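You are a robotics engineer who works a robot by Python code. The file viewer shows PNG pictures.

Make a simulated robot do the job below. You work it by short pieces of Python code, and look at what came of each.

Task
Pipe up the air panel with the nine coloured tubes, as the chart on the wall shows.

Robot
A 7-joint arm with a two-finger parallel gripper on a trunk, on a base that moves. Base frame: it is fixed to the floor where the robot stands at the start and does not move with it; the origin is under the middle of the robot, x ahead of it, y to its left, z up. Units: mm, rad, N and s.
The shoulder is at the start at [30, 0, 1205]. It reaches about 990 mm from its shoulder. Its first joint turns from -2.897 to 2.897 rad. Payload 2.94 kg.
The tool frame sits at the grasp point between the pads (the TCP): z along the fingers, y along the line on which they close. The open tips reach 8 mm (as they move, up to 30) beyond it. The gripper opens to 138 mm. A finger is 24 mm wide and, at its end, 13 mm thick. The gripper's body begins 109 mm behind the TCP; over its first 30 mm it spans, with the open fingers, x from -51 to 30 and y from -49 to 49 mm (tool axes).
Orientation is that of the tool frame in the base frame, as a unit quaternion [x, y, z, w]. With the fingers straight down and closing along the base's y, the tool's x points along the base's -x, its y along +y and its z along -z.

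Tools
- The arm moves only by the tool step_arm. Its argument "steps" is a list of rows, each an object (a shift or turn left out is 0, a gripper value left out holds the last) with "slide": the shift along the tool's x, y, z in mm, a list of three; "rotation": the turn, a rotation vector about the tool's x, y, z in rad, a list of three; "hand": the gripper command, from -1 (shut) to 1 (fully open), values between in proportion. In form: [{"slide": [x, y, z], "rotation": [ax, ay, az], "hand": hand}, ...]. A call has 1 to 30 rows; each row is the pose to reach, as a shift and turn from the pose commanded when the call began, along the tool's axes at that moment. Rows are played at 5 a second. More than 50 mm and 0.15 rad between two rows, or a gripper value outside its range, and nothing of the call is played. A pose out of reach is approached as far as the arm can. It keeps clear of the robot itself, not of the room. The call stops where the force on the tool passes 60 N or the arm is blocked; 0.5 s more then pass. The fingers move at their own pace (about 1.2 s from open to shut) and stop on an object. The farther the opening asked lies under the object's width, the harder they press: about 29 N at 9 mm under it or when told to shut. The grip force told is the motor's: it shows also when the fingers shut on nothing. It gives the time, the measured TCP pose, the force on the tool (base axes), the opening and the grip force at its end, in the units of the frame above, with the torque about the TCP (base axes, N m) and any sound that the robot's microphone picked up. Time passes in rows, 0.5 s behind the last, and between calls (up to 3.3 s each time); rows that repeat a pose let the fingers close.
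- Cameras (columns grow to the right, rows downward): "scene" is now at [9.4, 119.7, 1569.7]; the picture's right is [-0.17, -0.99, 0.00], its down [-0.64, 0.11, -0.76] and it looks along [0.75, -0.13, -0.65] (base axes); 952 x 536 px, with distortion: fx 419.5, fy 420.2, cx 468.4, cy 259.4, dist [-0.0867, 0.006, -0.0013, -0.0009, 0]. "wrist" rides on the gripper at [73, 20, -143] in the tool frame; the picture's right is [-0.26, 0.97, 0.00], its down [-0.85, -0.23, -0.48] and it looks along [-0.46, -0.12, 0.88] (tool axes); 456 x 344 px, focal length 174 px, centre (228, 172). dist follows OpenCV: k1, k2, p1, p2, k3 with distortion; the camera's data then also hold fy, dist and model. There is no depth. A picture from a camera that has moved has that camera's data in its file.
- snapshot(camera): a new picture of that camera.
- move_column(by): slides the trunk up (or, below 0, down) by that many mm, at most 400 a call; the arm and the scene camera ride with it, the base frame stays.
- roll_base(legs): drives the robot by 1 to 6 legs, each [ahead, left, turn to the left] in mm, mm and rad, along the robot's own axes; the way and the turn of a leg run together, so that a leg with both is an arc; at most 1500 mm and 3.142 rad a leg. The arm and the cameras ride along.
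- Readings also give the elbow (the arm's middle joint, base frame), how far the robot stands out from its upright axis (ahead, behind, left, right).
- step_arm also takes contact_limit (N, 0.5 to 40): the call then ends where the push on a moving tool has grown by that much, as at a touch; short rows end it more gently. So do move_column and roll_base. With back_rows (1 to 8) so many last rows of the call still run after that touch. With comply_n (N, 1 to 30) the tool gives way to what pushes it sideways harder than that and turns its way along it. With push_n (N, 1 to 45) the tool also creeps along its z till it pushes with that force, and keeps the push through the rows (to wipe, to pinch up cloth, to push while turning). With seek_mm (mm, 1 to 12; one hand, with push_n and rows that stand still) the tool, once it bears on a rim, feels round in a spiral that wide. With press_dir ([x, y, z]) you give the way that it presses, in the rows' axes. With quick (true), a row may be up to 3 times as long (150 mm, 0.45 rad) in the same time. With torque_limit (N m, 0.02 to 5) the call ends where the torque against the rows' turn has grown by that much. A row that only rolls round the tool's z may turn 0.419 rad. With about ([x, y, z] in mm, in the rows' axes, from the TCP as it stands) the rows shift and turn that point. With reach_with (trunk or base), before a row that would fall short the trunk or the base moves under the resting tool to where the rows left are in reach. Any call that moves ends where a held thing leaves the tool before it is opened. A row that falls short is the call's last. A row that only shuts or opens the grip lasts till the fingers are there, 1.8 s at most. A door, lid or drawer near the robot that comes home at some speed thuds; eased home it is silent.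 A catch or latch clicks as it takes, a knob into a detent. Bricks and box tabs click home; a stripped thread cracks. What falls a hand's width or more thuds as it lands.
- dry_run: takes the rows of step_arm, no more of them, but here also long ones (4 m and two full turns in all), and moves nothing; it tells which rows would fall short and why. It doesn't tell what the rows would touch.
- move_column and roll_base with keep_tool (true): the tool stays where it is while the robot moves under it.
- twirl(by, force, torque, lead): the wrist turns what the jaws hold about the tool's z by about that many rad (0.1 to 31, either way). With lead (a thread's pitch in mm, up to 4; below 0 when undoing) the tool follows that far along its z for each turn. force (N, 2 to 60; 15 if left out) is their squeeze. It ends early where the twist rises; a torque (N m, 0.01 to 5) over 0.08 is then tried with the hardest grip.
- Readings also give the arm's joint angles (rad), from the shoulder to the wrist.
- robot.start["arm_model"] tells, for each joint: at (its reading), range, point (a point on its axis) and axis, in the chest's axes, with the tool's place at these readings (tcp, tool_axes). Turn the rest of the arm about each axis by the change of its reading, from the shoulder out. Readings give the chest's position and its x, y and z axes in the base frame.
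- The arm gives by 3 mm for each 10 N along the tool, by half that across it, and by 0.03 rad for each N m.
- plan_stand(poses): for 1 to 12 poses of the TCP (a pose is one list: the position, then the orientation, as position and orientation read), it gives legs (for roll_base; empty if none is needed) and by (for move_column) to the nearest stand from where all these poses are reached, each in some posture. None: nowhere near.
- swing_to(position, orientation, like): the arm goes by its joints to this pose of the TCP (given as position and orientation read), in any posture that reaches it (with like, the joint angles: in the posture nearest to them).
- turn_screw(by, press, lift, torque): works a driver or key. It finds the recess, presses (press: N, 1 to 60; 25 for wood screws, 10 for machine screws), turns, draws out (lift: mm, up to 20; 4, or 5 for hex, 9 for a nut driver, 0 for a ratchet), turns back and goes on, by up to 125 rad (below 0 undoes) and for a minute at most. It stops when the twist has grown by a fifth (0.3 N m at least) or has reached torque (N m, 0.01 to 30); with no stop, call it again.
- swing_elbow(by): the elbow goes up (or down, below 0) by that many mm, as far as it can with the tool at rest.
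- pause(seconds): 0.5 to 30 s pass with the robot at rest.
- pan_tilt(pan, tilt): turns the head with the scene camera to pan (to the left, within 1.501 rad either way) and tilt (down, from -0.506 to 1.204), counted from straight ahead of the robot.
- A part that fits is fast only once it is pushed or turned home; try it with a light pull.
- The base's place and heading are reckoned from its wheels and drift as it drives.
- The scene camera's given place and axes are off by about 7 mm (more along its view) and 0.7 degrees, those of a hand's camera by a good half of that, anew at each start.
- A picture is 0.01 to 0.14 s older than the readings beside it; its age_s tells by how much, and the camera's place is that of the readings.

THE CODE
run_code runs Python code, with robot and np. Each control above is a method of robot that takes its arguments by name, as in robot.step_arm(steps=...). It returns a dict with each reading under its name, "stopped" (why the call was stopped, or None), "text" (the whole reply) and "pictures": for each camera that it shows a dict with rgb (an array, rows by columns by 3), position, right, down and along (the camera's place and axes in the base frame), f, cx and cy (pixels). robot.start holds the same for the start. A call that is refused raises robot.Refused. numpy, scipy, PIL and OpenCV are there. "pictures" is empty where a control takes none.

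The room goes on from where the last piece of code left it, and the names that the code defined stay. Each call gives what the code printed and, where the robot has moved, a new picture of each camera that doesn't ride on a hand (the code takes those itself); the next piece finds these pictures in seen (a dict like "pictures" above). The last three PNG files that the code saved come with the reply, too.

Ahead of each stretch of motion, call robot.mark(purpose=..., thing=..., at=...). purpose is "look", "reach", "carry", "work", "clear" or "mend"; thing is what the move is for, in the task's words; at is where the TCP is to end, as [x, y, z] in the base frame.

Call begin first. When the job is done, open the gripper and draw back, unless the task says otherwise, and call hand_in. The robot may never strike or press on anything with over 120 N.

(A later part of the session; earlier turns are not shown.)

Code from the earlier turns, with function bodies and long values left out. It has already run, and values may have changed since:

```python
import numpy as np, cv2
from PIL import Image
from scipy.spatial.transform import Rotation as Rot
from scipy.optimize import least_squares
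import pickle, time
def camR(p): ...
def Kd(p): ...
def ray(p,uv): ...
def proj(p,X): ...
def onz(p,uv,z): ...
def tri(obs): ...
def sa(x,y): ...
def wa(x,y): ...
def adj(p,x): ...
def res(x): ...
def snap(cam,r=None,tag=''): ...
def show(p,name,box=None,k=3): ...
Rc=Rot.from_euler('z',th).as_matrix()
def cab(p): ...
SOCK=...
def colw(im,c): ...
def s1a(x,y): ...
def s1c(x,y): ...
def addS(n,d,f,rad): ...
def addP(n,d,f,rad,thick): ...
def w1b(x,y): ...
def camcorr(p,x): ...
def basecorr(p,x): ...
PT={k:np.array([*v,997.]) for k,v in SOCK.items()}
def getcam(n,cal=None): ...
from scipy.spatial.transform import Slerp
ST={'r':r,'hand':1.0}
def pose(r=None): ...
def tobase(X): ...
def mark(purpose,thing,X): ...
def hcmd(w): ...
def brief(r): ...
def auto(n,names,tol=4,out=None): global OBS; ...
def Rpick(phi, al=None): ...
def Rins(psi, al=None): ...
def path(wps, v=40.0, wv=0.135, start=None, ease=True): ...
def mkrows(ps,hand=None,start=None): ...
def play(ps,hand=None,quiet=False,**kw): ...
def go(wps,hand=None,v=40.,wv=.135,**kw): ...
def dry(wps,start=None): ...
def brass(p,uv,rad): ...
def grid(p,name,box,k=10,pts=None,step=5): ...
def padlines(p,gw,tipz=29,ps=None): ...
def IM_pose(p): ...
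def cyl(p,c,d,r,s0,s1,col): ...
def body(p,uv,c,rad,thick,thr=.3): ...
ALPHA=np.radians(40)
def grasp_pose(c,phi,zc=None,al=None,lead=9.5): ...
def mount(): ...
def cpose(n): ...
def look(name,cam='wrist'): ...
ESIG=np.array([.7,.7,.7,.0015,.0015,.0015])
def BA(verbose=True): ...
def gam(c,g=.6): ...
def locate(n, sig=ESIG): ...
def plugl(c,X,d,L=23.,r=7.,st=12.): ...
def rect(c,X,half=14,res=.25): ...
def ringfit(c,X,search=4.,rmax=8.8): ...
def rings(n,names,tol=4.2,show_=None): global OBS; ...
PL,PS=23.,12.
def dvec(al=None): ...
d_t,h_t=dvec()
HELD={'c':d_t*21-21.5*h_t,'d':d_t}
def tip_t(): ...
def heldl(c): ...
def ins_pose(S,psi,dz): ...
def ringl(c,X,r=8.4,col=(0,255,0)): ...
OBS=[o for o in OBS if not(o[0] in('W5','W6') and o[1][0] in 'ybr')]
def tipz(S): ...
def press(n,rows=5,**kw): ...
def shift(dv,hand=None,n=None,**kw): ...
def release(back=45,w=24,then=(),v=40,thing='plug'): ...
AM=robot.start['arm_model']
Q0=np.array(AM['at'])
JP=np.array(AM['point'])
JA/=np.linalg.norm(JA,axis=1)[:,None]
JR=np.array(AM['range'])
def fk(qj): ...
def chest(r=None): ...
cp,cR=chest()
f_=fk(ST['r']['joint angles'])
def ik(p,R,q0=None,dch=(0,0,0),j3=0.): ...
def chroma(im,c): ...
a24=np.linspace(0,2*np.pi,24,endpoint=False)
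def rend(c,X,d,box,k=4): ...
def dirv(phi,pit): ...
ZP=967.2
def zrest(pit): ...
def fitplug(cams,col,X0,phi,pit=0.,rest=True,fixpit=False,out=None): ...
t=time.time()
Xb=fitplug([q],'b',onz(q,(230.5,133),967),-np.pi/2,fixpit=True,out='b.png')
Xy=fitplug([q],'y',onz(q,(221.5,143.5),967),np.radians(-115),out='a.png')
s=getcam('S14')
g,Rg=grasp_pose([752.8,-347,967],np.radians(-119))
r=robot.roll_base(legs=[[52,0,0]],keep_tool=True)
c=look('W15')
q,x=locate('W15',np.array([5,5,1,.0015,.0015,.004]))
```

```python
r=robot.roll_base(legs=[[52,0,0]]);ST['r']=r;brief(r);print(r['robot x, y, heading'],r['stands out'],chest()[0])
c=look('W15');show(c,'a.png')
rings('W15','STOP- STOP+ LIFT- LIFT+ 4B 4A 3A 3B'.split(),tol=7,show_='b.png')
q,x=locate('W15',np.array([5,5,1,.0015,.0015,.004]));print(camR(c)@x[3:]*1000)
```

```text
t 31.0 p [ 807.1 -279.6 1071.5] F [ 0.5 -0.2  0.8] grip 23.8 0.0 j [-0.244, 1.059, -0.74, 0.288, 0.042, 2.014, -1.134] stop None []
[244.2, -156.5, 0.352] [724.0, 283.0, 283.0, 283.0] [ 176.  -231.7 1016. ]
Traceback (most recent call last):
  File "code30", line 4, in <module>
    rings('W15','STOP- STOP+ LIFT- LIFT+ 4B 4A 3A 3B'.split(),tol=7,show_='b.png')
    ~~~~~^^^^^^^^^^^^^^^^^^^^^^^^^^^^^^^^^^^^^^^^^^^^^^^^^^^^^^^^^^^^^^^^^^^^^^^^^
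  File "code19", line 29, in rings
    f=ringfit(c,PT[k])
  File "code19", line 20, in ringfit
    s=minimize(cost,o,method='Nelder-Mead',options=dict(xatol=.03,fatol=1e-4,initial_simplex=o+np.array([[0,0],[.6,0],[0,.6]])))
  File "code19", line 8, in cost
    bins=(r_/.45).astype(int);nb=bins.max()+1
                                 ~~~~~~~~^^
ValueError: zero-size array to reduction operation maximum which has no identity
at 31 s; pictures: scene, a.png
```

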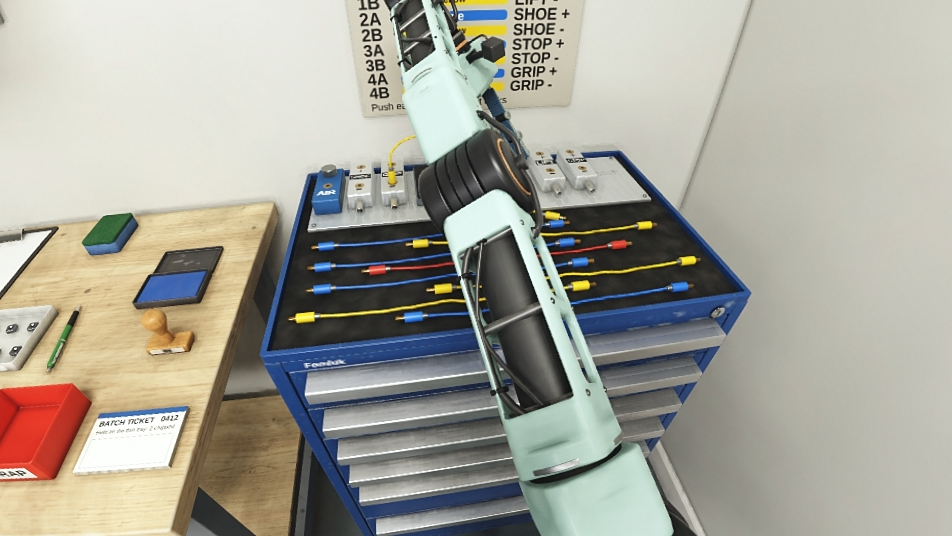

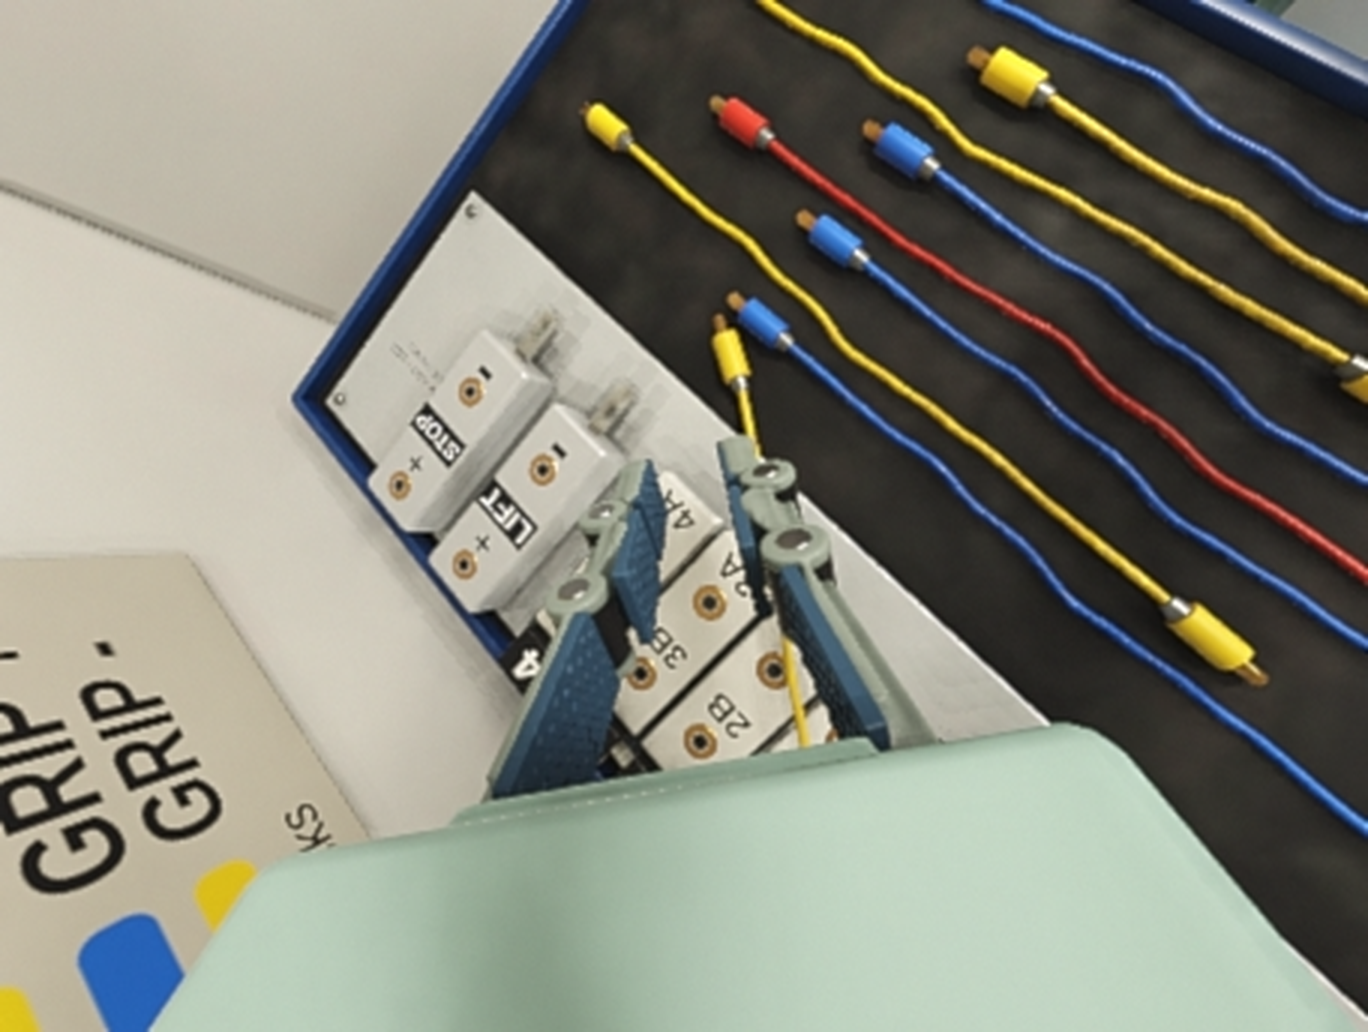

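```python
from scipy.optimize import minimize
def ringfit(c,X,rmax=8.8,half=16):
    im,a=rect(c,X,half=half,res=.4);im=im.astype(np.float32)
    A,B=np.meshgrid(a,a,indexing='ij')
    s_=im.sum(2)/3+25;Br=np.clip(((im[...,0]-im[...,2])/s_-.2)/.25,0,1)*(im[...,0]-im[...,1]>.1*s_)*(im[...,1]>.5*im[...,0])
    n=int(10.4/.4);t=np.arange(-n,n+1)*.4;rr=np.hypot(*np.meshgrid(t,t))
    ringm=(rr>5.2)&(rr<7.8);T=ringm/ringm.sum()-.5*(rr>9.4)/(rr>9.4).sum()
    L=im.sum(2)/3;TL=(rr<2.2)/(rr<2.2).sum()
    S=cv2.matchTemplate(Br.astype(np.float32),T.astype(np.float32),cv2.TM_CCORR)
    Lc=cv2.matchTemplate(L,TL.astype(np.float32),cv2.TM_CCORR);Lr=cv2.matchTemplate(L,(ringm/ringm.sum()).astype(np.float32),cv2.TM_CCORR)
    S2=S+.5*np.clip(1-Lc/(Lr+1),-.5,.6)
    i,j=np.unravel_index(S2.argmax(),S.shape);o=np.array([a[i+n],a[j+n]])
    if S[i,j]<.55 or Lc[i,j]>.8*Lr[i,j]:return None
    def cost(o_):
        if np.linalg.norm(o_-o)>2.5:return 9.
        rr=np.hypot(A-o_[0],B-o_[1]);m=rr<rmax+.7;r_=rr[m];v=im[m]
        bins=(r_/.5).astype(int);cnt=np.bincount(bins);ok=cnt>0
        cen=(np.bincount(bins,r_)[ok]/cnt[ok]);w=np.ones(len(r_))
        for it in range(2):
            pv=np.stack([np.interp(r_,cen,np.bincount(bins,v[:,i]*w)[ok]/np.bincount(bins,w)[ok]) for i in range(3)],1)
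            e=np.linalg.norm(v-pv,axis=1);w=1/(1+(e/20)**2)
        w=np.clip(rmax+.7-r_,0,1)
        return (np.log1p((e/14)**2)*w).sum()/w.sum()
    s=minimize(cost,o,method='Nelder-Mead',options=dict(xatol=.03,fatol=1e-4,initial_simplex=o+np.array([[0,0],[.6,0],[0,.6]])))
    return X+[s.x[0],s.x[1],0],s.fun,S[i,j]
USED=set(['GRIP-']);CNT=[20]
def register(n,sig=ESIG,extra=(),quiet=False):
    global OBS
    c=getcam(n);ob=[]
    for k in SOCK:
        if k in USED:continue
        v=PT[k]-c['position'];dz=v@camR(c)[:,2]
        if dz<20 or np.linalg.norm(v)>420:continue
        uv=proj(c,PT[k])[0]
        if not(8<uv[0]<c['rgb'].shape[1]-8 and 8<uv[1]<c['rgb'].shape[0]-8):continue
        f=ringfit(c,PT[k])
        if f is not None: ob.append((n,k,proj(c,f[0])[0]))
    OBS=[o for o in OBS if o[0]!=n]+ob
    q,x=locate(n,sig)
    e={o[1]:np.linalg.norm(proj(q,PT[o[1]])[0]-o[2]) for o in ob};bad=[k for k in e if e[k]>.6]
    if bad:
        OBS=[o for o in OBS if not(o[0]==n and o[1] in bad)];q,x=locate(n,sig)
    if not quiet:print('  rings',[k for k in e if k not in bad],'bad',bad)
    q['name']=n;q['x']=x;q['n']=len(ob)-len(bad);return q
def see(sig=ESIG):
    CNT[0]+=1;n='W%d'%CNT[0];look(n);return register(n,sig)
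q=register('W15',np.array([5,5,5,.002,.002,.002]));print(camR(q)@q['x'][3:]*1000)
q14=locate('W14')[0]
Xy=fitplug([q,q14],'y',np.array([752.8,-347,968]),np.radians(-119),out='a.png')
Xy=fitplug([q,q14],'y',np.array([752.8,-347,968]),np.radians(-119),fixpit=True,out='b.png')
```

```text
loc W15 8 shift [-0.1  0.1  0.3] rms 0.12
  rings ['2A', '2B', '3A', '3B', 'LIFT-', 'LIFT+', 'STOP-', 'STOP+'] bad []
[-0.6 -0.2  0.5]
 loc W14 6 shift [-0.3  0.1 -0.1] rms 0.06
plug y [ 753.  -346.8  969.1] phi -120.0 pitch -9.9 cost 349.9
plug y [ 753.2 -347.2  967.2] phi -119.6 pitch 0.0 cost 360.1
at 31 s; pictures: a.png, b.png
```

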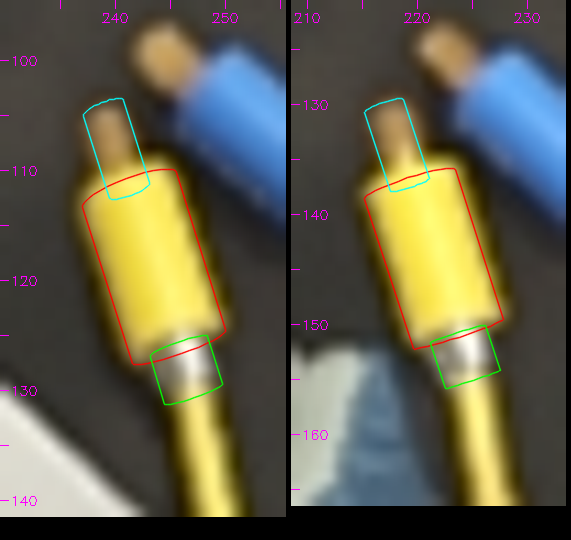

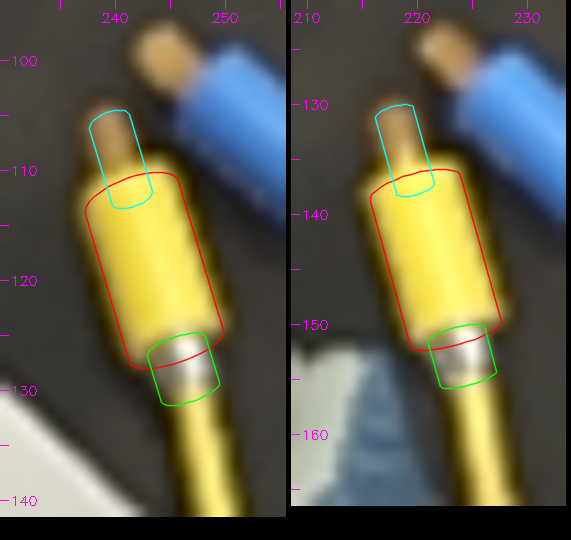

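```python
for n in('W10','W11','W12','W13'):
    qq,_=locate(n);P0,R0=qq['pose'];v=R0.T@(PT['GRIP-']-P0);print(n,'socket in tool d,h,y',round(v@d_t,1),round(v@h_t,1),round(v[1],1))
qq,_=locate('W6');P0,R0=qq['pose'];print('W6 tcp',P0,PT['y1L'],PT['b2L'])
ZP=float(np.mean([PT[k][2] for k in PT if k[0] in'ybr']));print(ZP)
qq,_=locate('W7');print(qq['pose'][0])
Xy=fitplug([q,q14],'y',np.array([752.8,-347,968]),np.radians(-119),fixpit=True,out='b.png')
qq=register('W7');Xh=fitplug([qq],'y',PT['y1L'],np.pi/2,fixpit=True,out='a.png');P0,R0=qq['pose'];v=R0.T@(Xh[0]-P0);print('plug in tool',v@d_t,v@h_t,v[1])
qq=register('W4');Xh=fitplug([qq],'y',PT['y1L'],np.pi/2,fixpit=True,out='c.png');v=R0.T@(Xh[0]-P0);print('plug in tool',v@d_t,v@h_t,v[1])
```

```text
loc W10 7 shift [-0.9  0.8  0.5] rms 0.06
W10 socket in tool d,h,y 37.0 -20.5 0.2
 loc W11 7 shift [0.4 0.4 0.1] rms 0.06
W11 socket in tool d,h,y 35.7 -19.8 0.1
 loc W12 8 shift [-0.8  0.4 -0.3] rms 0.06
W12 socket in tool d,h,y 31.1 -19.9 0.1
 loc W13 8 shift [ 0.   0.1 -1. ] rms 0.07
W13 socket in tool d,h,y 31.4 -20.4 0.2
 loc W6 3 shift [-0.4 -0.2 -0.5] rms 0.06
W6 tcp [756.2  22.1 987.5] [755.9  40.6 968.2] [727.7  38.  968.2]
968.1563772102584
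[756.8  19.9 987.3]
plug y [ 753.1 -346.9  968.2] phi -119.7 pitch 0.0 cost 356.9
 loc W7 2 shift [-0.8  0.2 -0.1] rms 0.08
  rings ['AIR', 'SHOE-'] bad []
plug y [755.2  39.1 968.2] phi 89.8 pitch 0.0 cost 151.9
plug in tool 19.12772384695007 -18.99498599200233 -0.604762518998799
 loc W4 4 shift [ 0.4 -0.4  0.1] rms 0.04
  rings ['AIR', 'SHOE-', 'SHOE+', 'GRIP+'] bad []
plug y [756.6  37.8 968.2] phi 89.6 pitch 0.0 cost 149.4
plug in tool 17.81860025683575 -18.98829281815057 0.8416326835416376
at 31 s; pictures: b.png, a.png, c.png
```

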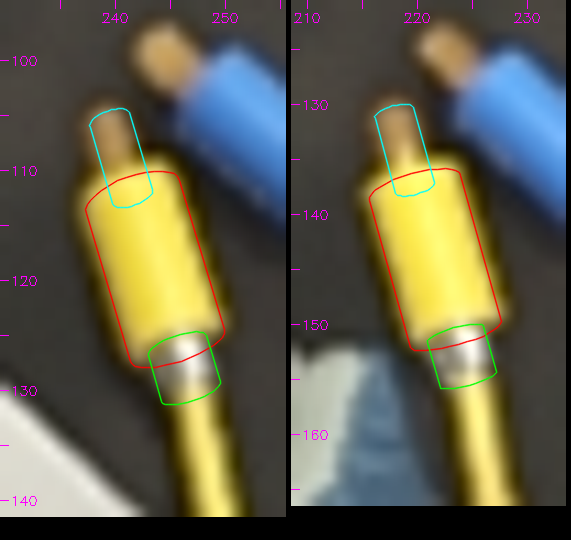

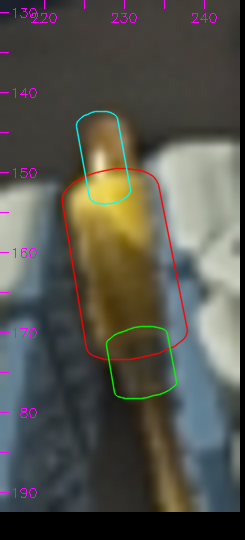

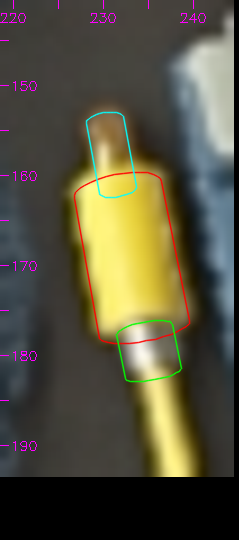

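```python
ZP=967.3
def grasp_pose(c,phi,al=None,pit=0.,back=None):
    al=ALPHA if al is None else al
    R=Rpick(phi,al+pit);dt,ht=dvec(al)
    c2=11.3*np.sin(al)+28.5*np.cos(al);c1=11.3*np.cos(al)+28.5*np.sin(al)
    ct=dt*(c2-9.6+(back or 0))-ht*(c1-6.7)
    return np.array(c,float)-R@ct,R
def zone_pts(gw):
    P=[]
    def box(x,y,z,st=6):
        g=[np.linspace(a,b,max(2,int(abs(b-a)/st)+1)) for a,b in(x,y,z)];G=np.stack(np.meshgrid(*g),-1).reshape(-1,3)
        on=np.zeros(len(G),bool)
        for i,(a,b) in enumerate((x,y,z)):on|=(G[:,i]==a)|(G[:,i]==b)
        return G[on]
    out={}
    h=gw/2
    out['tip']=np.vstack([box((-11.5,11.5),(s*h,s*(h+12.5)),(-3,28.5),4) for s in(-1,1)])
    out['finger']=np.vstack([box((-13,13),(s*h,s*(h+22)),(-55,-1),5) for s in(-1,1)]+[box((-13,13),(s*(h+5+t*(22-h)),s*(h+24+t*(25-h))),(-55-54*t,-55-54*t-6),6) for t in np.arange(0,1,.12)])
    out['body']=np.vstack([box((-38,32),(-49,49),(-178,-109),8),box((-51,-38),(-30,30),(-160,-112),8)])
    out['cam']=np.vstack([box((55,100),(0,42),(-178,-132),8),box((30,60),(-5,25),(-178,-160),8)])
    out['wrist']=box((-48,48),(-48,48),(-330,-178),12)
    return out
def clear(p,R,gw=19.5,skip=(),tubes=None):
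    res={}
    for nm,G in zone_pts(gw).items():
        Wd=p+G@R.T;best=(1e9,'')
        for k in USED:
            if k in skip:continue
            dr=np.hypot(*(Wd[:,:2]-PT[k][:2]).T);d1=np.hypot(np.clip(dr-7,0,None),np.clip(Wd[:,2]-1019,0,None));d2=np.hypot(np.clip(dr-4.3,0,None),np.clip(Wd[:,2]-1027,0,None))
            best=min(best,(round(float(min(d1.min(),d2.min())),1),k))
        def bx(lo,hi,k):
            dd_=np.linalg.norm(np.clip(np.array(lo)-Wd,0,None)+np.clip(Wd-np.array(hi),0,None),axis=1);return (round(float(dd_.min()),1),k)
        best=min(best,bx((817,-328,900),(917,-115,995.3),'valves'),bx((917,-325,900),(945,-160,1012),'coils'),bx((832,-95,900),(947,63,995.5),'cylL'),bx((832,-461,900),(947,-355,995.5),'cylR'),bx((915,28,900),(943,58,1010),'knob'),bx((975,-900,0),(1100,900,2000),'wall'))
        if nm!='tip':best=min(best,bx((500,-570,0),(960,90,966),'top'))
        res[nm]=best
    return res
g,Rg=grasp_pose(Xy[0],Xy[1]);print(g,clear(g,Rg),ik(g,Rg,ST['r']['joint angles']))
go([(g+[0,0,22],Rg)],hand=19.5,v=30)
q=see();Xy=fitplug([q],'y',Xy[0],Xy[1],fixpit=True,out='a.png');show(q,'b.png')
print(Xy[0]-q['pose'][0],Rot.from_matrix(q['pose'][1]@Rg.T).as_rotvec()*1000)
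```

```text
Traceback (most recent call last):
  File "code33", line 38, in <module>
    g,Rg=grasp_pose(Xy[0],Xy[1]);print(g,clear(g,Rg),ik(g,Rg,ST['r']['joint angles']))
                                         ~~~~~^^^^^^
  File "code33", line 26, in clear
    for nm,G in zone_pts(gw).items():
                ~~~~~~~~^^^^
  File "code33", line 19, in zone_pts
    out['finger']=np.vstack([box((-13,13),(s*h,s*(h+22)),(-55,-1),5) for s in(-1,1)]+[box((-13,13),(s*(h+5+t*(22-h)),s*(h+24+t*(25-h))),(-55-54*t,-55-54*t-6),6) for t in np.arange(0,1,.12)])
                                                                                                    ~^^~~~~~~~~~~~~~
TypeError: unsupported operand type(s) for *: 'dict' and 'float'
at 31 s; pictures: none, as the robot has not moved
```

```python
from functools import lru_cache
@lru_cache(None)
def zone_pts(gw):
    def box(x,y,z,st=6):
        g=[np.linspace(a,b,max(2,int(abs(b-a)/st)+1)) for a,b in(x,y,z)];G=np.stack(np.meshgrid(*g),-1).reshape(-1,3)
        on=np.zeros(len(G),bool)
        for i,(a,b) in enumerate((x,y,z)):on|=np.isclose(G[:,i],a)|np.isclose(G[:,i],b)
        return G[on]
    out={};h=gw/2
    out['tip']=np.vstack([box((-11.5,11.5),(s*h,s*(h+12.5)),(-3,28.5),4) for s in(-1,1)])
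    out['finger']=np.vstack([box((-13,13),(s*h,s*(h+22)),(-55,-1),5) for s in(-1,1)]+[box((-13,13),(s*(h+5+t*(22-h)),s*(h+24+t*(25-h))),(-55-54*t,-55-54*t-6),6) for t in np.arange(0,1,.12) for s in(-1,1)])
    out['body']=np.vstack([box((-38,32),(-49,49),(-178,-109),8),box((-51,-38),(-30,30),(-160,-112),8)])
    out['cam']=np.vstack([box((55,100),(0,42),(-178,-132),8),box((30,60),(-5,25),(-178,-160),8)])
    out['wrist']=box((-48,48),(-48,48),(-330,-178),12)
    return out
g,Rg=grasp_pose(Xy[0],Xy[1]);print(g,clear(g,Rg),ik(g,Rg,ST['r']['joint angles']))
go([(g+[0,0,22],Rg)],hand=19.5,v=30)
q=see();Xy=fitplug([q],'y',Xy[0],Xy[1],fixpit=True,out='a.png');show(q,'b.png')
print(Xy[0]-q['pose'][0],Rot.from_matrix(q['pose'][1]@Rg.T).as_rotvec()*1000)
```

```text
[ 762.7 -329.9  988.4] {'tip': (30.5, 'valves'), 'finger': (10.9, 'valves'), 'body': (26.1, 'valves'), 'cam': (119.0, 'valves'), 'wrist': (30.2, 'wall')} ([-0.12, 0.96, -0.0, 0.8, -0.71, 1.91, -0.99], 0.0)
t 32.2 p [ 762.1 -330.9 1009.7] F [-0.1  0.3 -0.1] grip 20.2 0.0 j [-0.393, 1.051, -0.806, 0.756, -0.148, 1.836, -1.271] stop None ["joints allow a turn about the tool's z of: [4.712, -1.92]"]
 loc W21 4 shift [ 1.9 -0.2  0.1] rms 0.16
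  rings ['LIFT-', 'LIFT+', 'STOP-', 'STOP+'] bad []
plug y [ 753.  -347.6  967.3] phi -118.9 pitch 0.0 cost 156.3
[ -9.9 -16.7 -42.9] [-5.1 -0.   1.5]
at 32 s; pictures: scene, a.png, b.png
```

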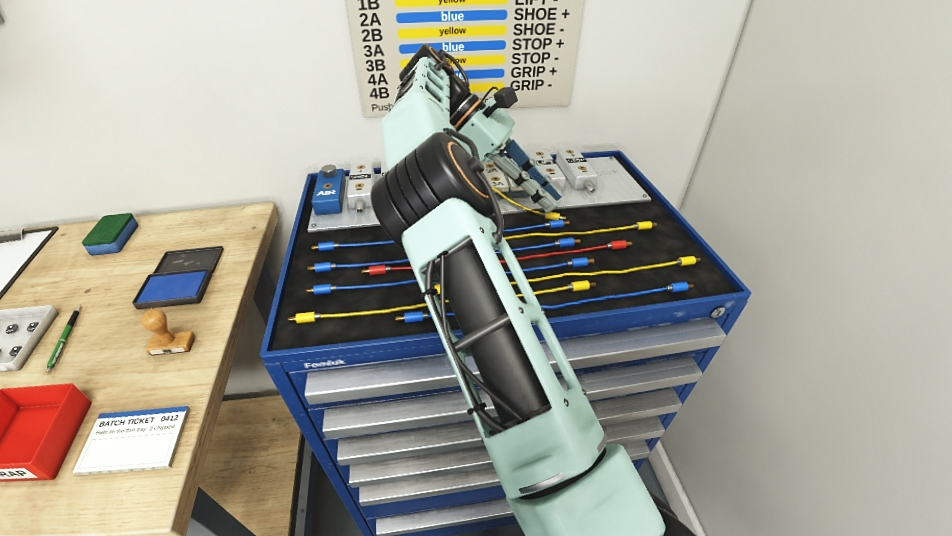

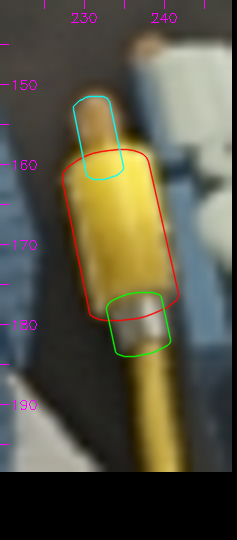

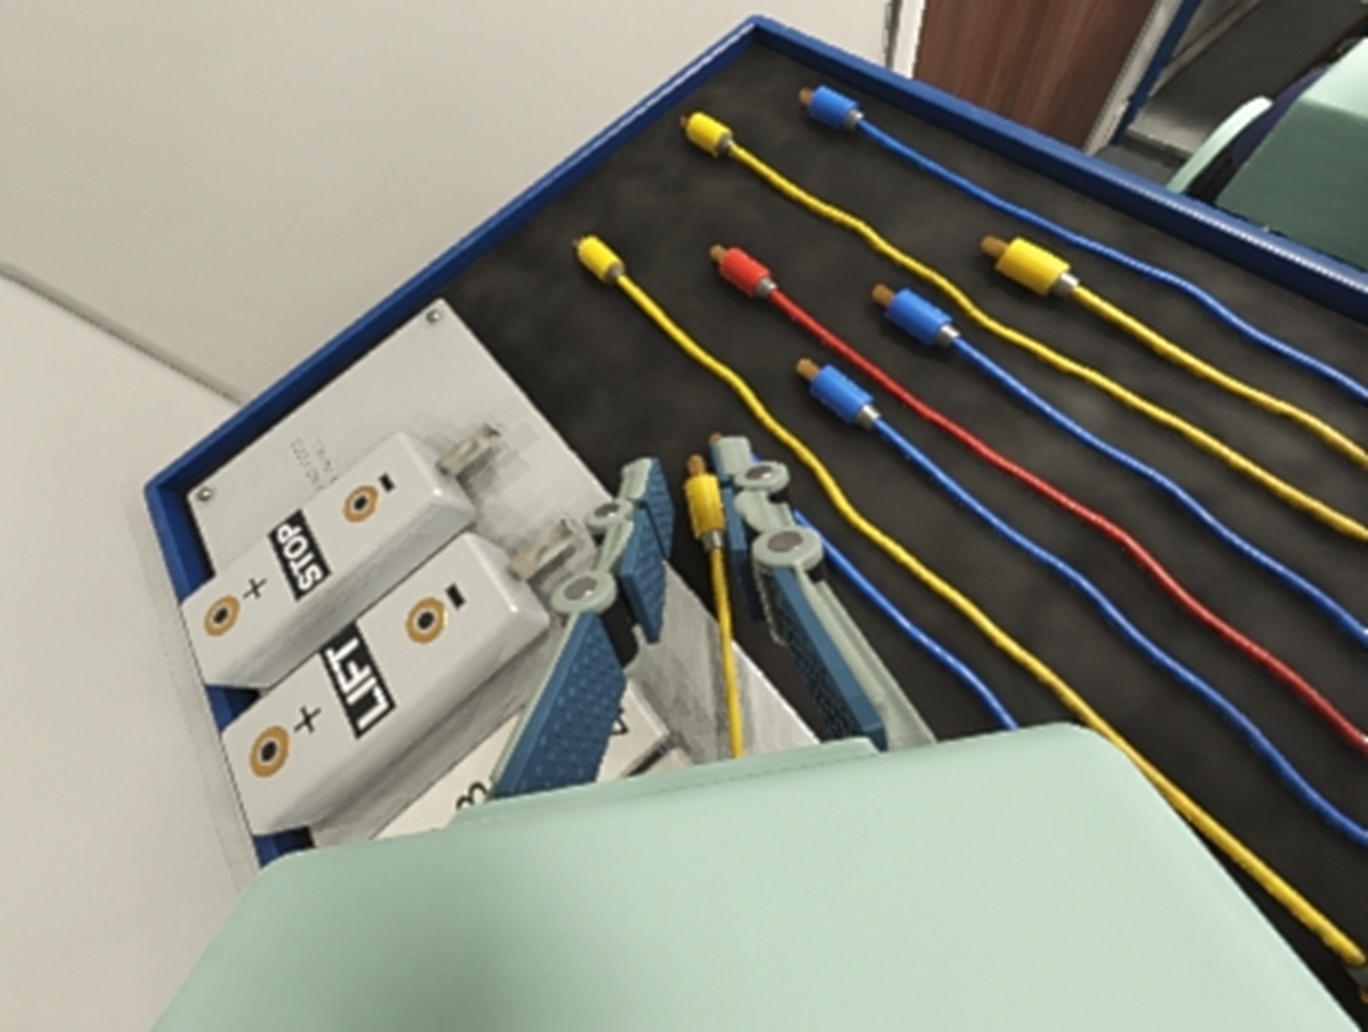

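```python
def descend(q,g,Rg,lim=4):
    p0=q['pose'][0];H=p0[2]-g[2]
    ps=[(g+[0,0,dz],Rg) for dz in np.linspace(H,0,max(3,int(H/5)+1))[1:]]
    r=robot.step_arm(steps=mkrows(ps,None,q['pose']),contact_limit=lim);ST['r']=r;brief(r);print('  off',pose()[0]-g);return r
def close():
    r=robot.step_arm(steps=[{'hand':-1}]*2);ST['r']=r;brief(r);return r
def inhand(q,X,al=None,name='c.png'):
    global HELD
    dt,ht=dvec(al);P0,R0=q['pose'];v=R0.T@(X-P0);print('  in hand d,h,y',round(v@dt,1),round(v@ht,1),round(v[1],1))
    v[1]=0;HELD={'c':v,'d':dt}
    grid(gam(q),name,(195,130,260,190),12,heldl(q))
g,Rg=grasp_pose(Xy[0]+np.array([.875,-.485,0])*1.0,Xy[1])
r=descend(q,g,Rg)
if abs(pose()[0][2]-g[2])<2: close()
q=see();inhand(q,Xy[0]);show(q,'b.png')
```

```text
t 33.4 p [ 762.9 -331.6  988.1] F [ 0.3 -0.9  2. ] grip 19.2 0.1 j [-0.407, 1.054, -0.792, 0.815, -0.141, 1.78, -1.246] stop None ["joints allow a turn about the tool's z of: [4.712, -1.92]"]
  off [-0.5 -0.6  0.5]
t 34.3 p [ 762.4 -331.2  987.6] F [ 0.4 -0.8  0.2] grip 13.0 28.3 j [-0.408, 1.054, -0.794, 0.817, -0.143, 1.778, -1.244] stop None ['mean force: [-0.19, 0.08, 1.41]', "joints allow a turn about the tool's z of: [4.712, -1.92]"]
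 loc W22 4 shift [0.8 0.1 0.2] rms 0.09
  rings ['LIFT-', 'LIFT+', 'STOP-', 'STOP+'] bad []
  in hand d,h,y 18.7 -20.1 1.4
at 34 s; pictures: scene, c.png, b.png
```

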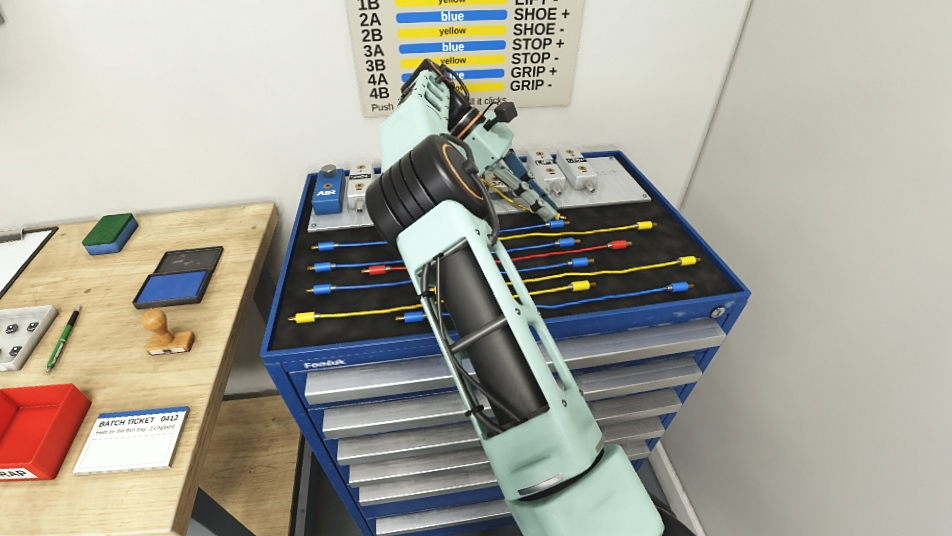

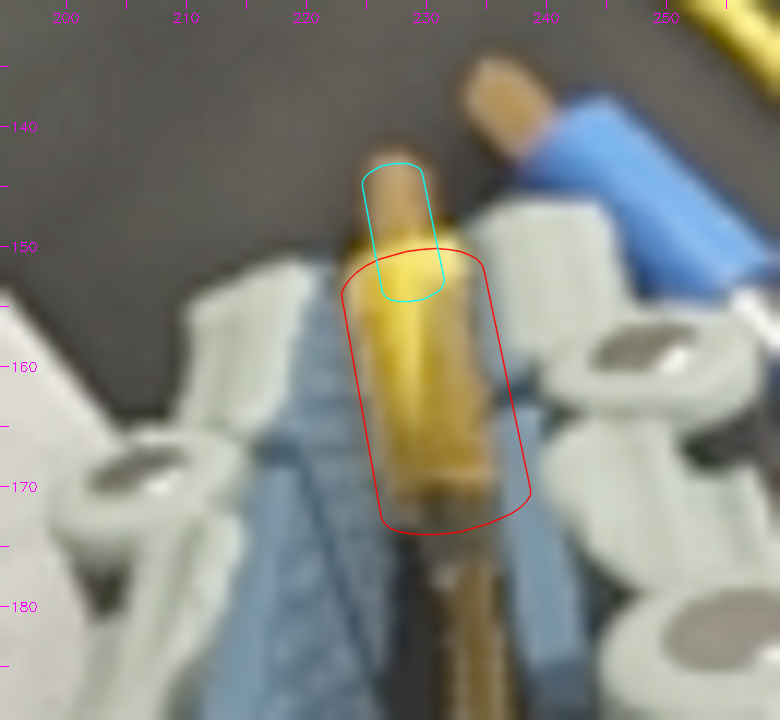

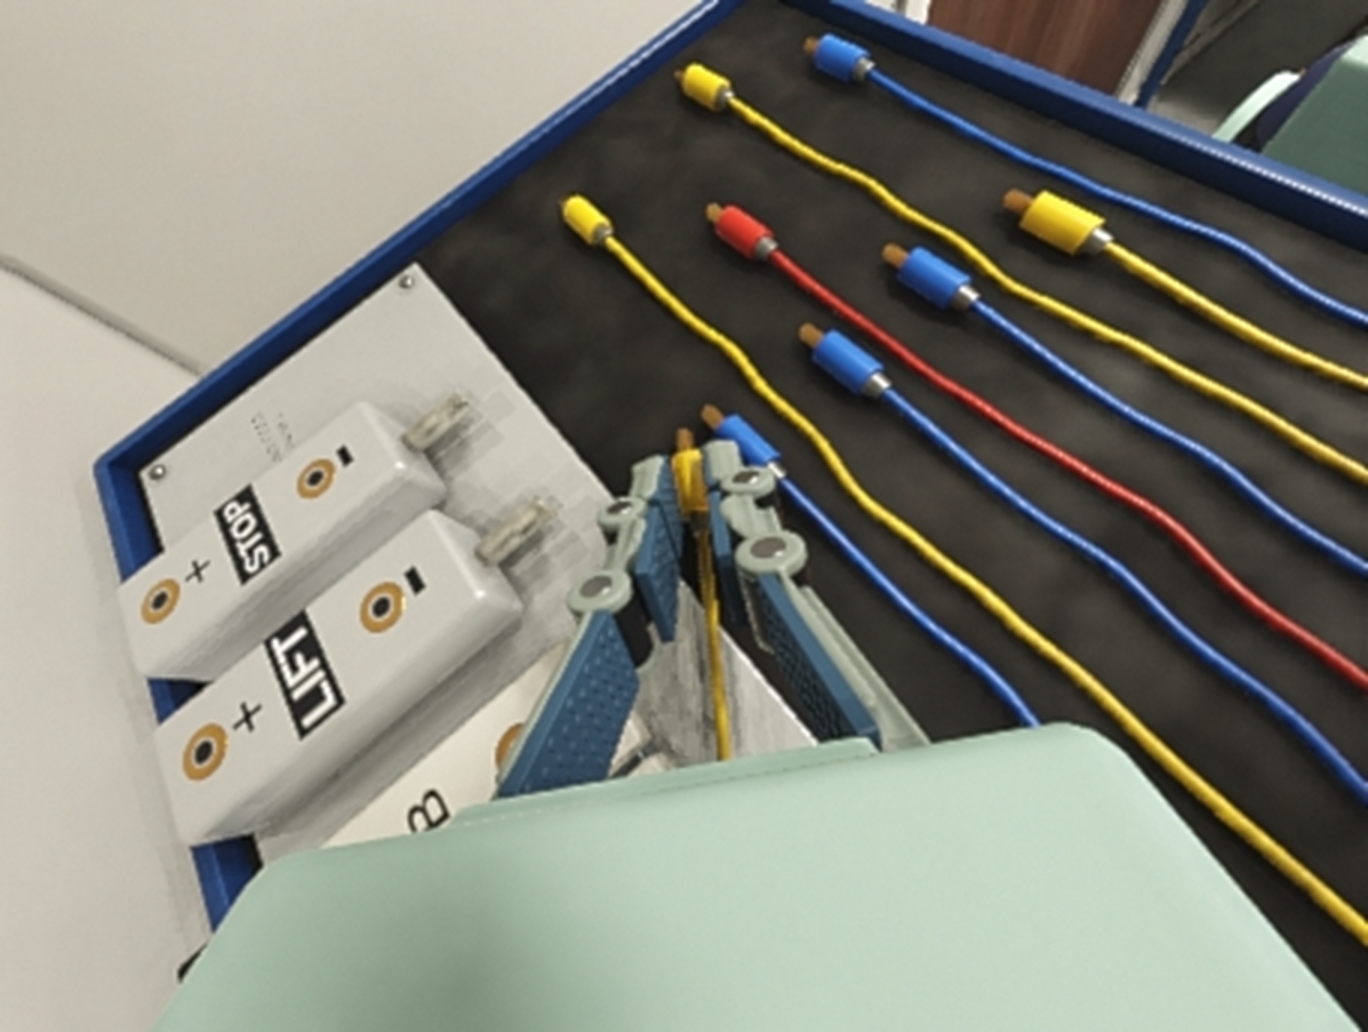

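```python
HELD['c']=d_t*19.8-h_t*20.1
def ins_pose(S,psi,dz):
    al=np.arctan2(HELD['d'][0],HELD['d'][2]);R=Rins(psi,al);return np.array(S)+[0,0,dz]-R@tip_t(),R
def check(ps,gw=13,skip=()):
    w={}
    for p_,R_ in ps:
        for k,v in clear(p_,R_,gw,skip).items(): w[k]=min(w.get(k,(1e9,'')),v)
    print('  clear',w);return min(v[0] for v in w.values())
def slp(Ra,Rb,t): return Slerp([0,1],Rot.from_matrix([Ra,Rb]))(t).as_matrix()
def hover_report(k,name='c.png'):
    q=see();P0,R0=q['pose'];print('  tip-socket',P0+R0@tip_t()-PT[k],'axis',R0@HELD['d']*100)
    grid(gam(q,.8),name,(190,110,270,190),10,heldl(q)+[ringl(q,PT[k]),ringl(q,PT[k],3.5)]);return q
p0,R0=pose();hp,Ri=ins_pose(PT['4B'],0,12)
ps=path([(p0+[0,0,32],slp(R0,Ri,.04)),(np.array([790,-312,1078.]),slp(R0,Ri,.6)),(hp+[-14,0,18],slp(R0,Ri,.93)),(hp,Ri)],v=35)
check(ps[2:]);print(len(ps))
mark('carry','yellow tube to 4B',ins_pose(PT['4B'],0,-12)[0])
play(ps,0)
q=hover_report('4B');show(q,'a.png');show(look('Sx','scene'),'b.png',(290,60,690,330),3.5)
```

```text
clear {'tip': (26.0, 'valves'), 'finger': (47.7, 'valves'), 'body': (100.9, 'wall'), 'cam': (121.4, 'top'), 'wrist': (52.9, 'wall')}
15
t 37.8 p [ 877.6 -307.2 1050.4] F [-0.5  0.8 -0.2] grip 13.0 27.7 j [-0.368, 0.445, -0.721, 1.534, 0.714, 0.661, -0.632] stop None ["joints allow a turn about the tool's z of: [3.84, -3.491]"]
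 loc W23 12 shift [-0.  -1.4 -0.4] rms 0.13
  rings ['P', '1A', '1B', '2A', '2B', '3A', '3B', '4A', '4B', 'LIFT-', 'LIFT+', 'STOP-'] bad []
  tip-socket [ 1.8 -0.5 11.1] axis [  -0.5    0.3 -100. ]
at 38 s; pictures: scene, c.png, a.png, b.png
```

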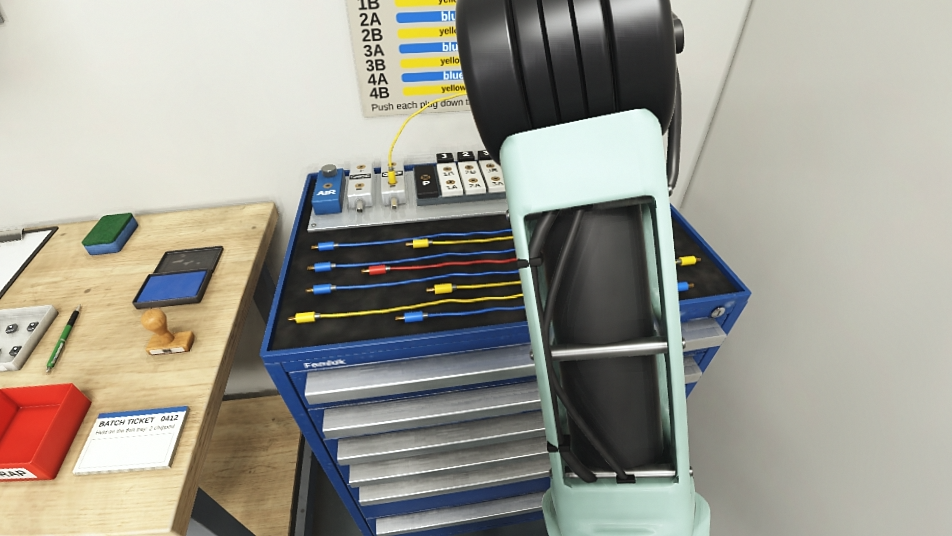

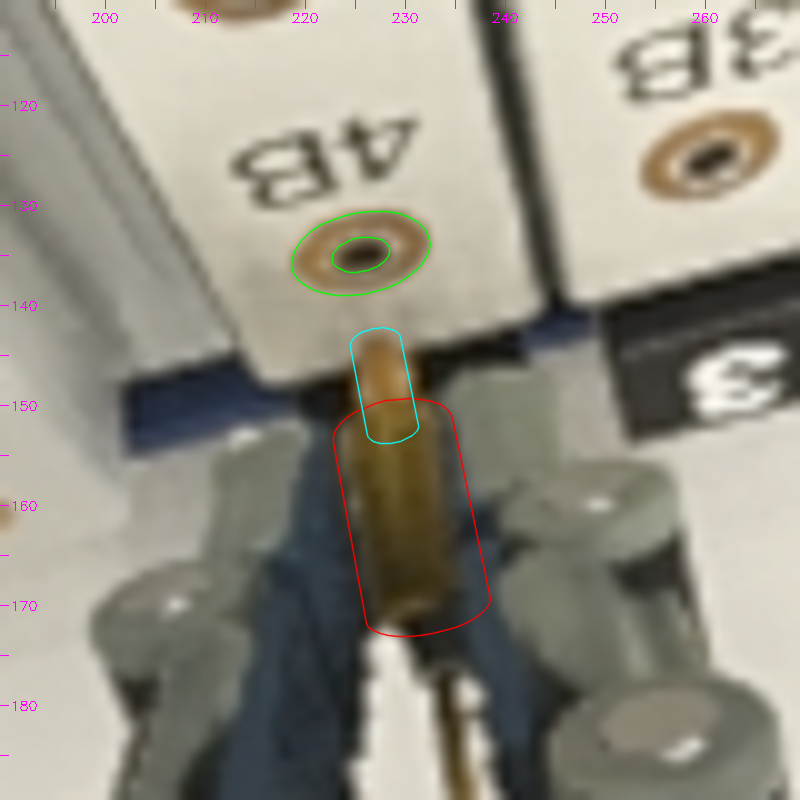

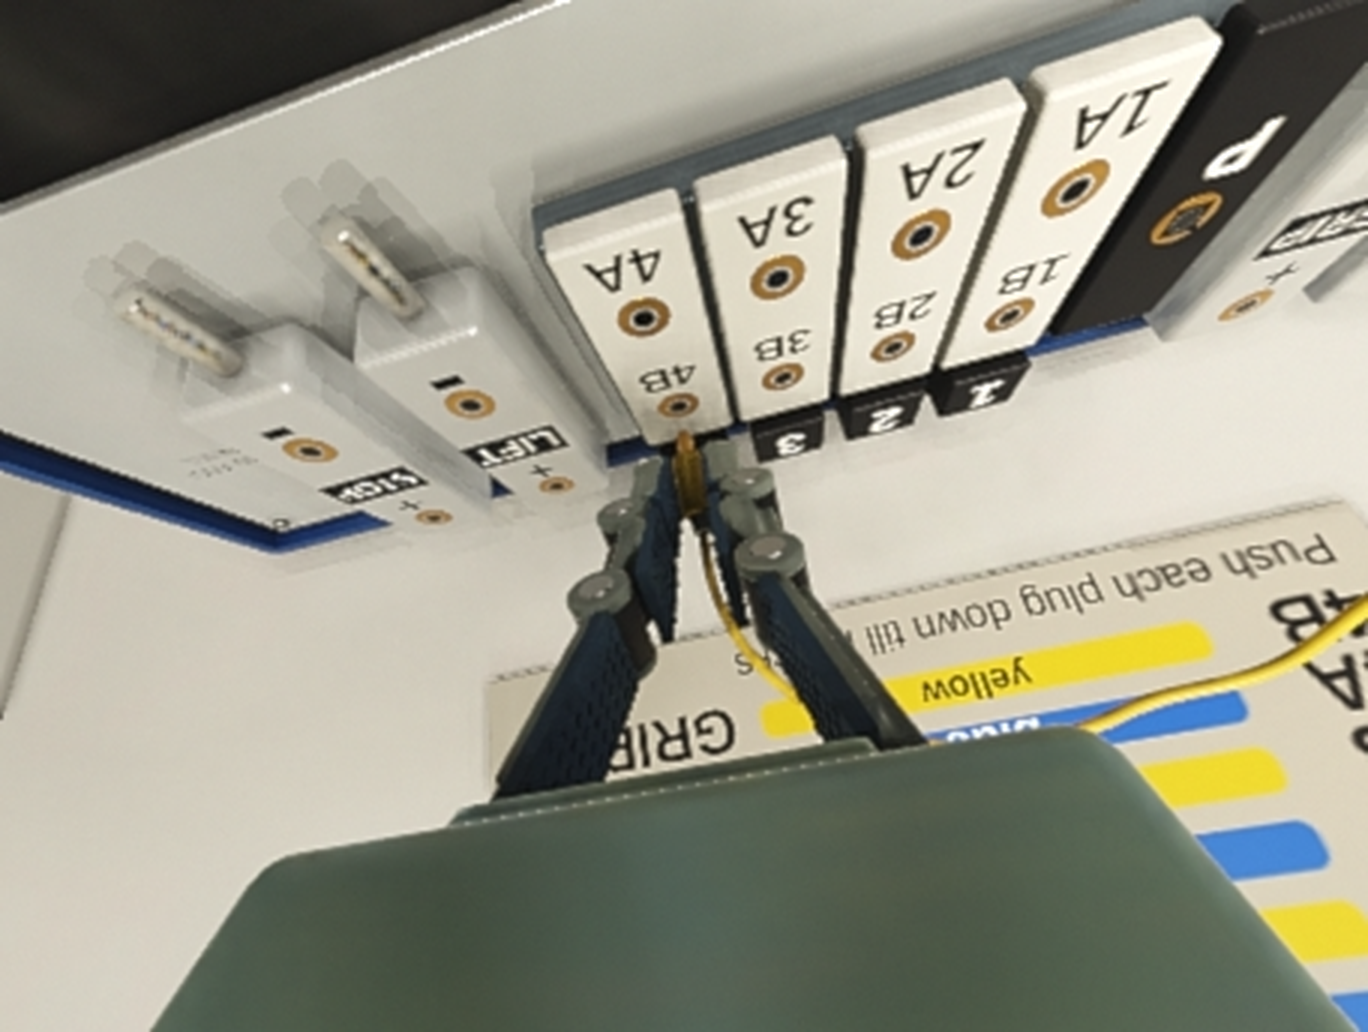

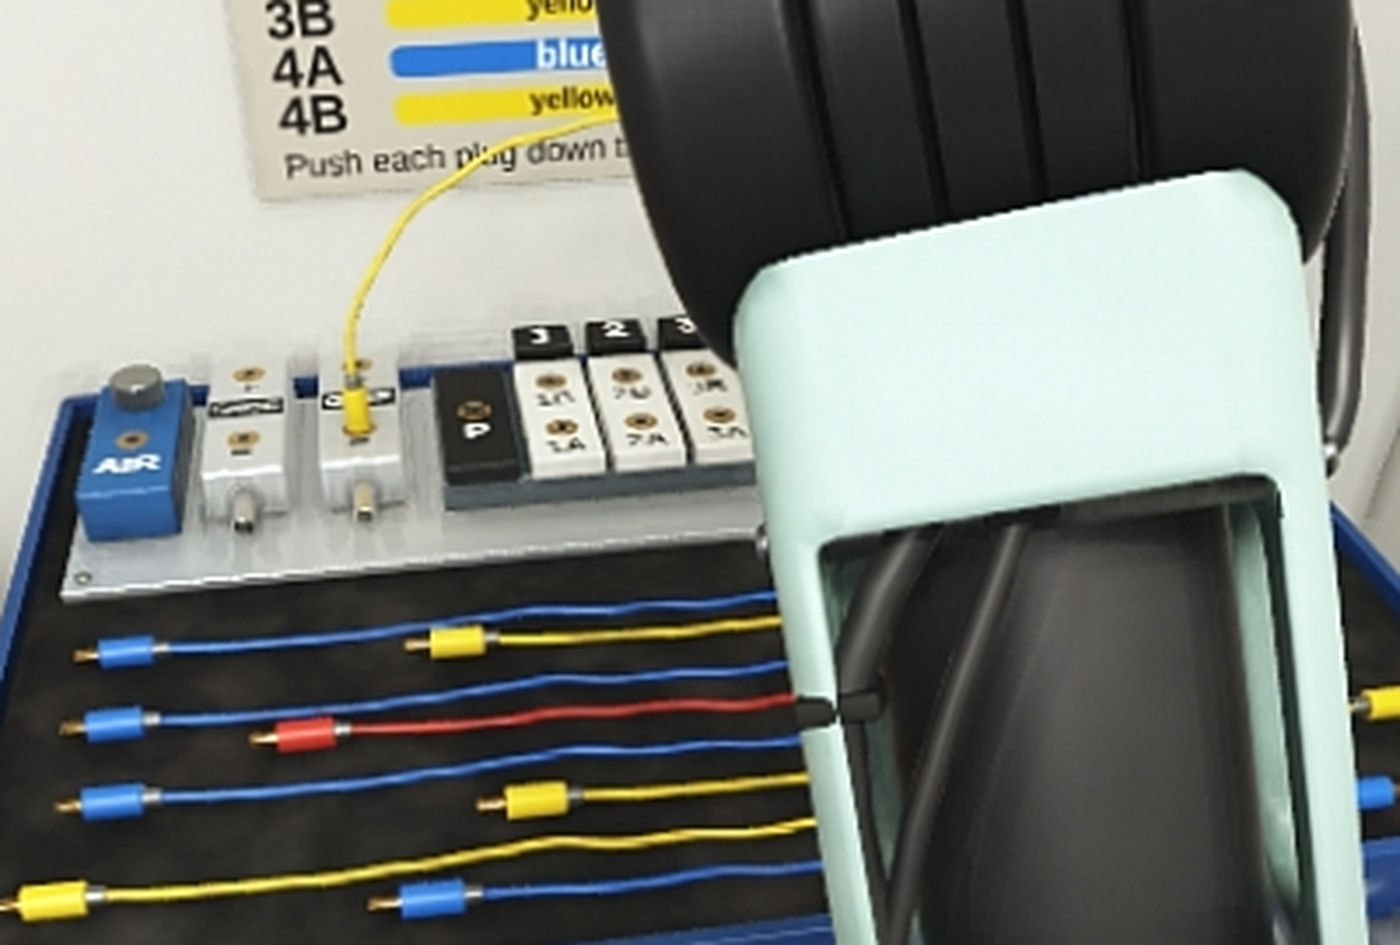

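```python
def insert(q,k,psi=0.,what='plug',off=(0,0,0)):
    S=PT[k]+np.array(off,float)
    mark('work','press the %s into %s'%(what,k),ins_pose(S,psi,-12)[0])
    P0,R0=q['pose'];z0=(P0+R0@tip_t()-S)[2]
    zs=[z for z in(20,15,10,6,2.5,-1,-4.5,-8,-10) if z<z0-2]
    r=robot.step_arm(steps=mkrows([ins_pose(S,psi,z) for z in zs],0,q['pose']),contact_limit=6);ST['r']=r;brief(r)
    t_=tipz(S);print('  tip',t_)
    if t_[2]>-4.3: print('NOT IN');return False
    return home(k,what)
def home(k,what='plug',n=20):
    S=PT[k]
    r=press(n,8);t_=tipz(S);print('  tip',t_)
    if 'snap' not in r['text'] and 'click' not in r['text']: print('NO SNAP');return False
    return tug(k,what)
def tug(k,what='plug'):
    S=PT[k];r=ST['r']
    Fz=(np.array(r['contact_force'])@Rc)[2];up=(Fz+5.5)/1.2
    mark('work','light pull on the %s in %s'%(what,k),pose()[0])
    r=shift([[0,0,up*.6],[0,0,up],[0,0,up]],0);t_=tipz(S);Fz=(np.array(r['contact_force'])@Rc)[2];print('  tip',t_,'Fz',round(Fz,1))
    ok=t_[2]<-10 and Fz<-2.5
    if ok:USED.add(k)
    print('HOLDS' if ok else 'CHECK');return ok
ok=insert(q,'4B',what='yellow plug')
q=hover_report('4B');show(q,'a.png')
```

```text
t 39.7 p [ 873.8 -304.9 1032.5] F [0.5 1.3 0.7] grip 13.0 28.7 j [-0.367, 0.44, -0.696, 1.588, 0.728, 0.599, -0.665] stop stopped in row 6: the force on the tool changed by as much as was asked; the commanded pose now lies on the row's line, as far along as the tool got ["joints allow a turn about the tool's z of: [3.84, -3.665]", "stopped in row 6: the force on the tool changed by as much as was asked; the commanded pose now lies on the row's line, as far along as the tool got"]
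  tip [-1.8  1.4 -6. ]
t 41.4 p [ 872.5 -305.5 1027.7] F [-2.5  1.7 18.6] grip 13.0 28.4 j [-0.342, 0.435, -0.661, 1.623, 0.77, 0.543, -0.714] stop None ['mean force: [-1.43, 0.57, 12.41]', "joints allow a turn about the tool's z of: [4.014, -3.665]", 'heard: snap']
  tip [ -2.    0.9 -10.2]
t 42.1 p [ 874.2 -305.1 1028.8] F [-2.1 -1.1 -9.7] grip 13.0 27.9 j [-0.36, 0.449, -0.691, 1.581, 0.716, 0.611, -0.653] stop None ["joints allow a turn about the tool's z of: [3.84, -3.665]"]
  tip [ -2.2   1.4 -10. ] Fz -9.7
CHECK
 loc W24 10 shift [ 0.3 -0.8  0.5] rms 0.13
  rings ['P', '1A', '1B', '2A', '2B', '3A', '3B', '4A', 'LIFT-', 'STOP-'] bad []
  tip-socket [ -1.6  -0.  -11.4] axis [  -1.5   -0.6 -100. ]
at 42 s; pictures: scene, c.png, a.png
```

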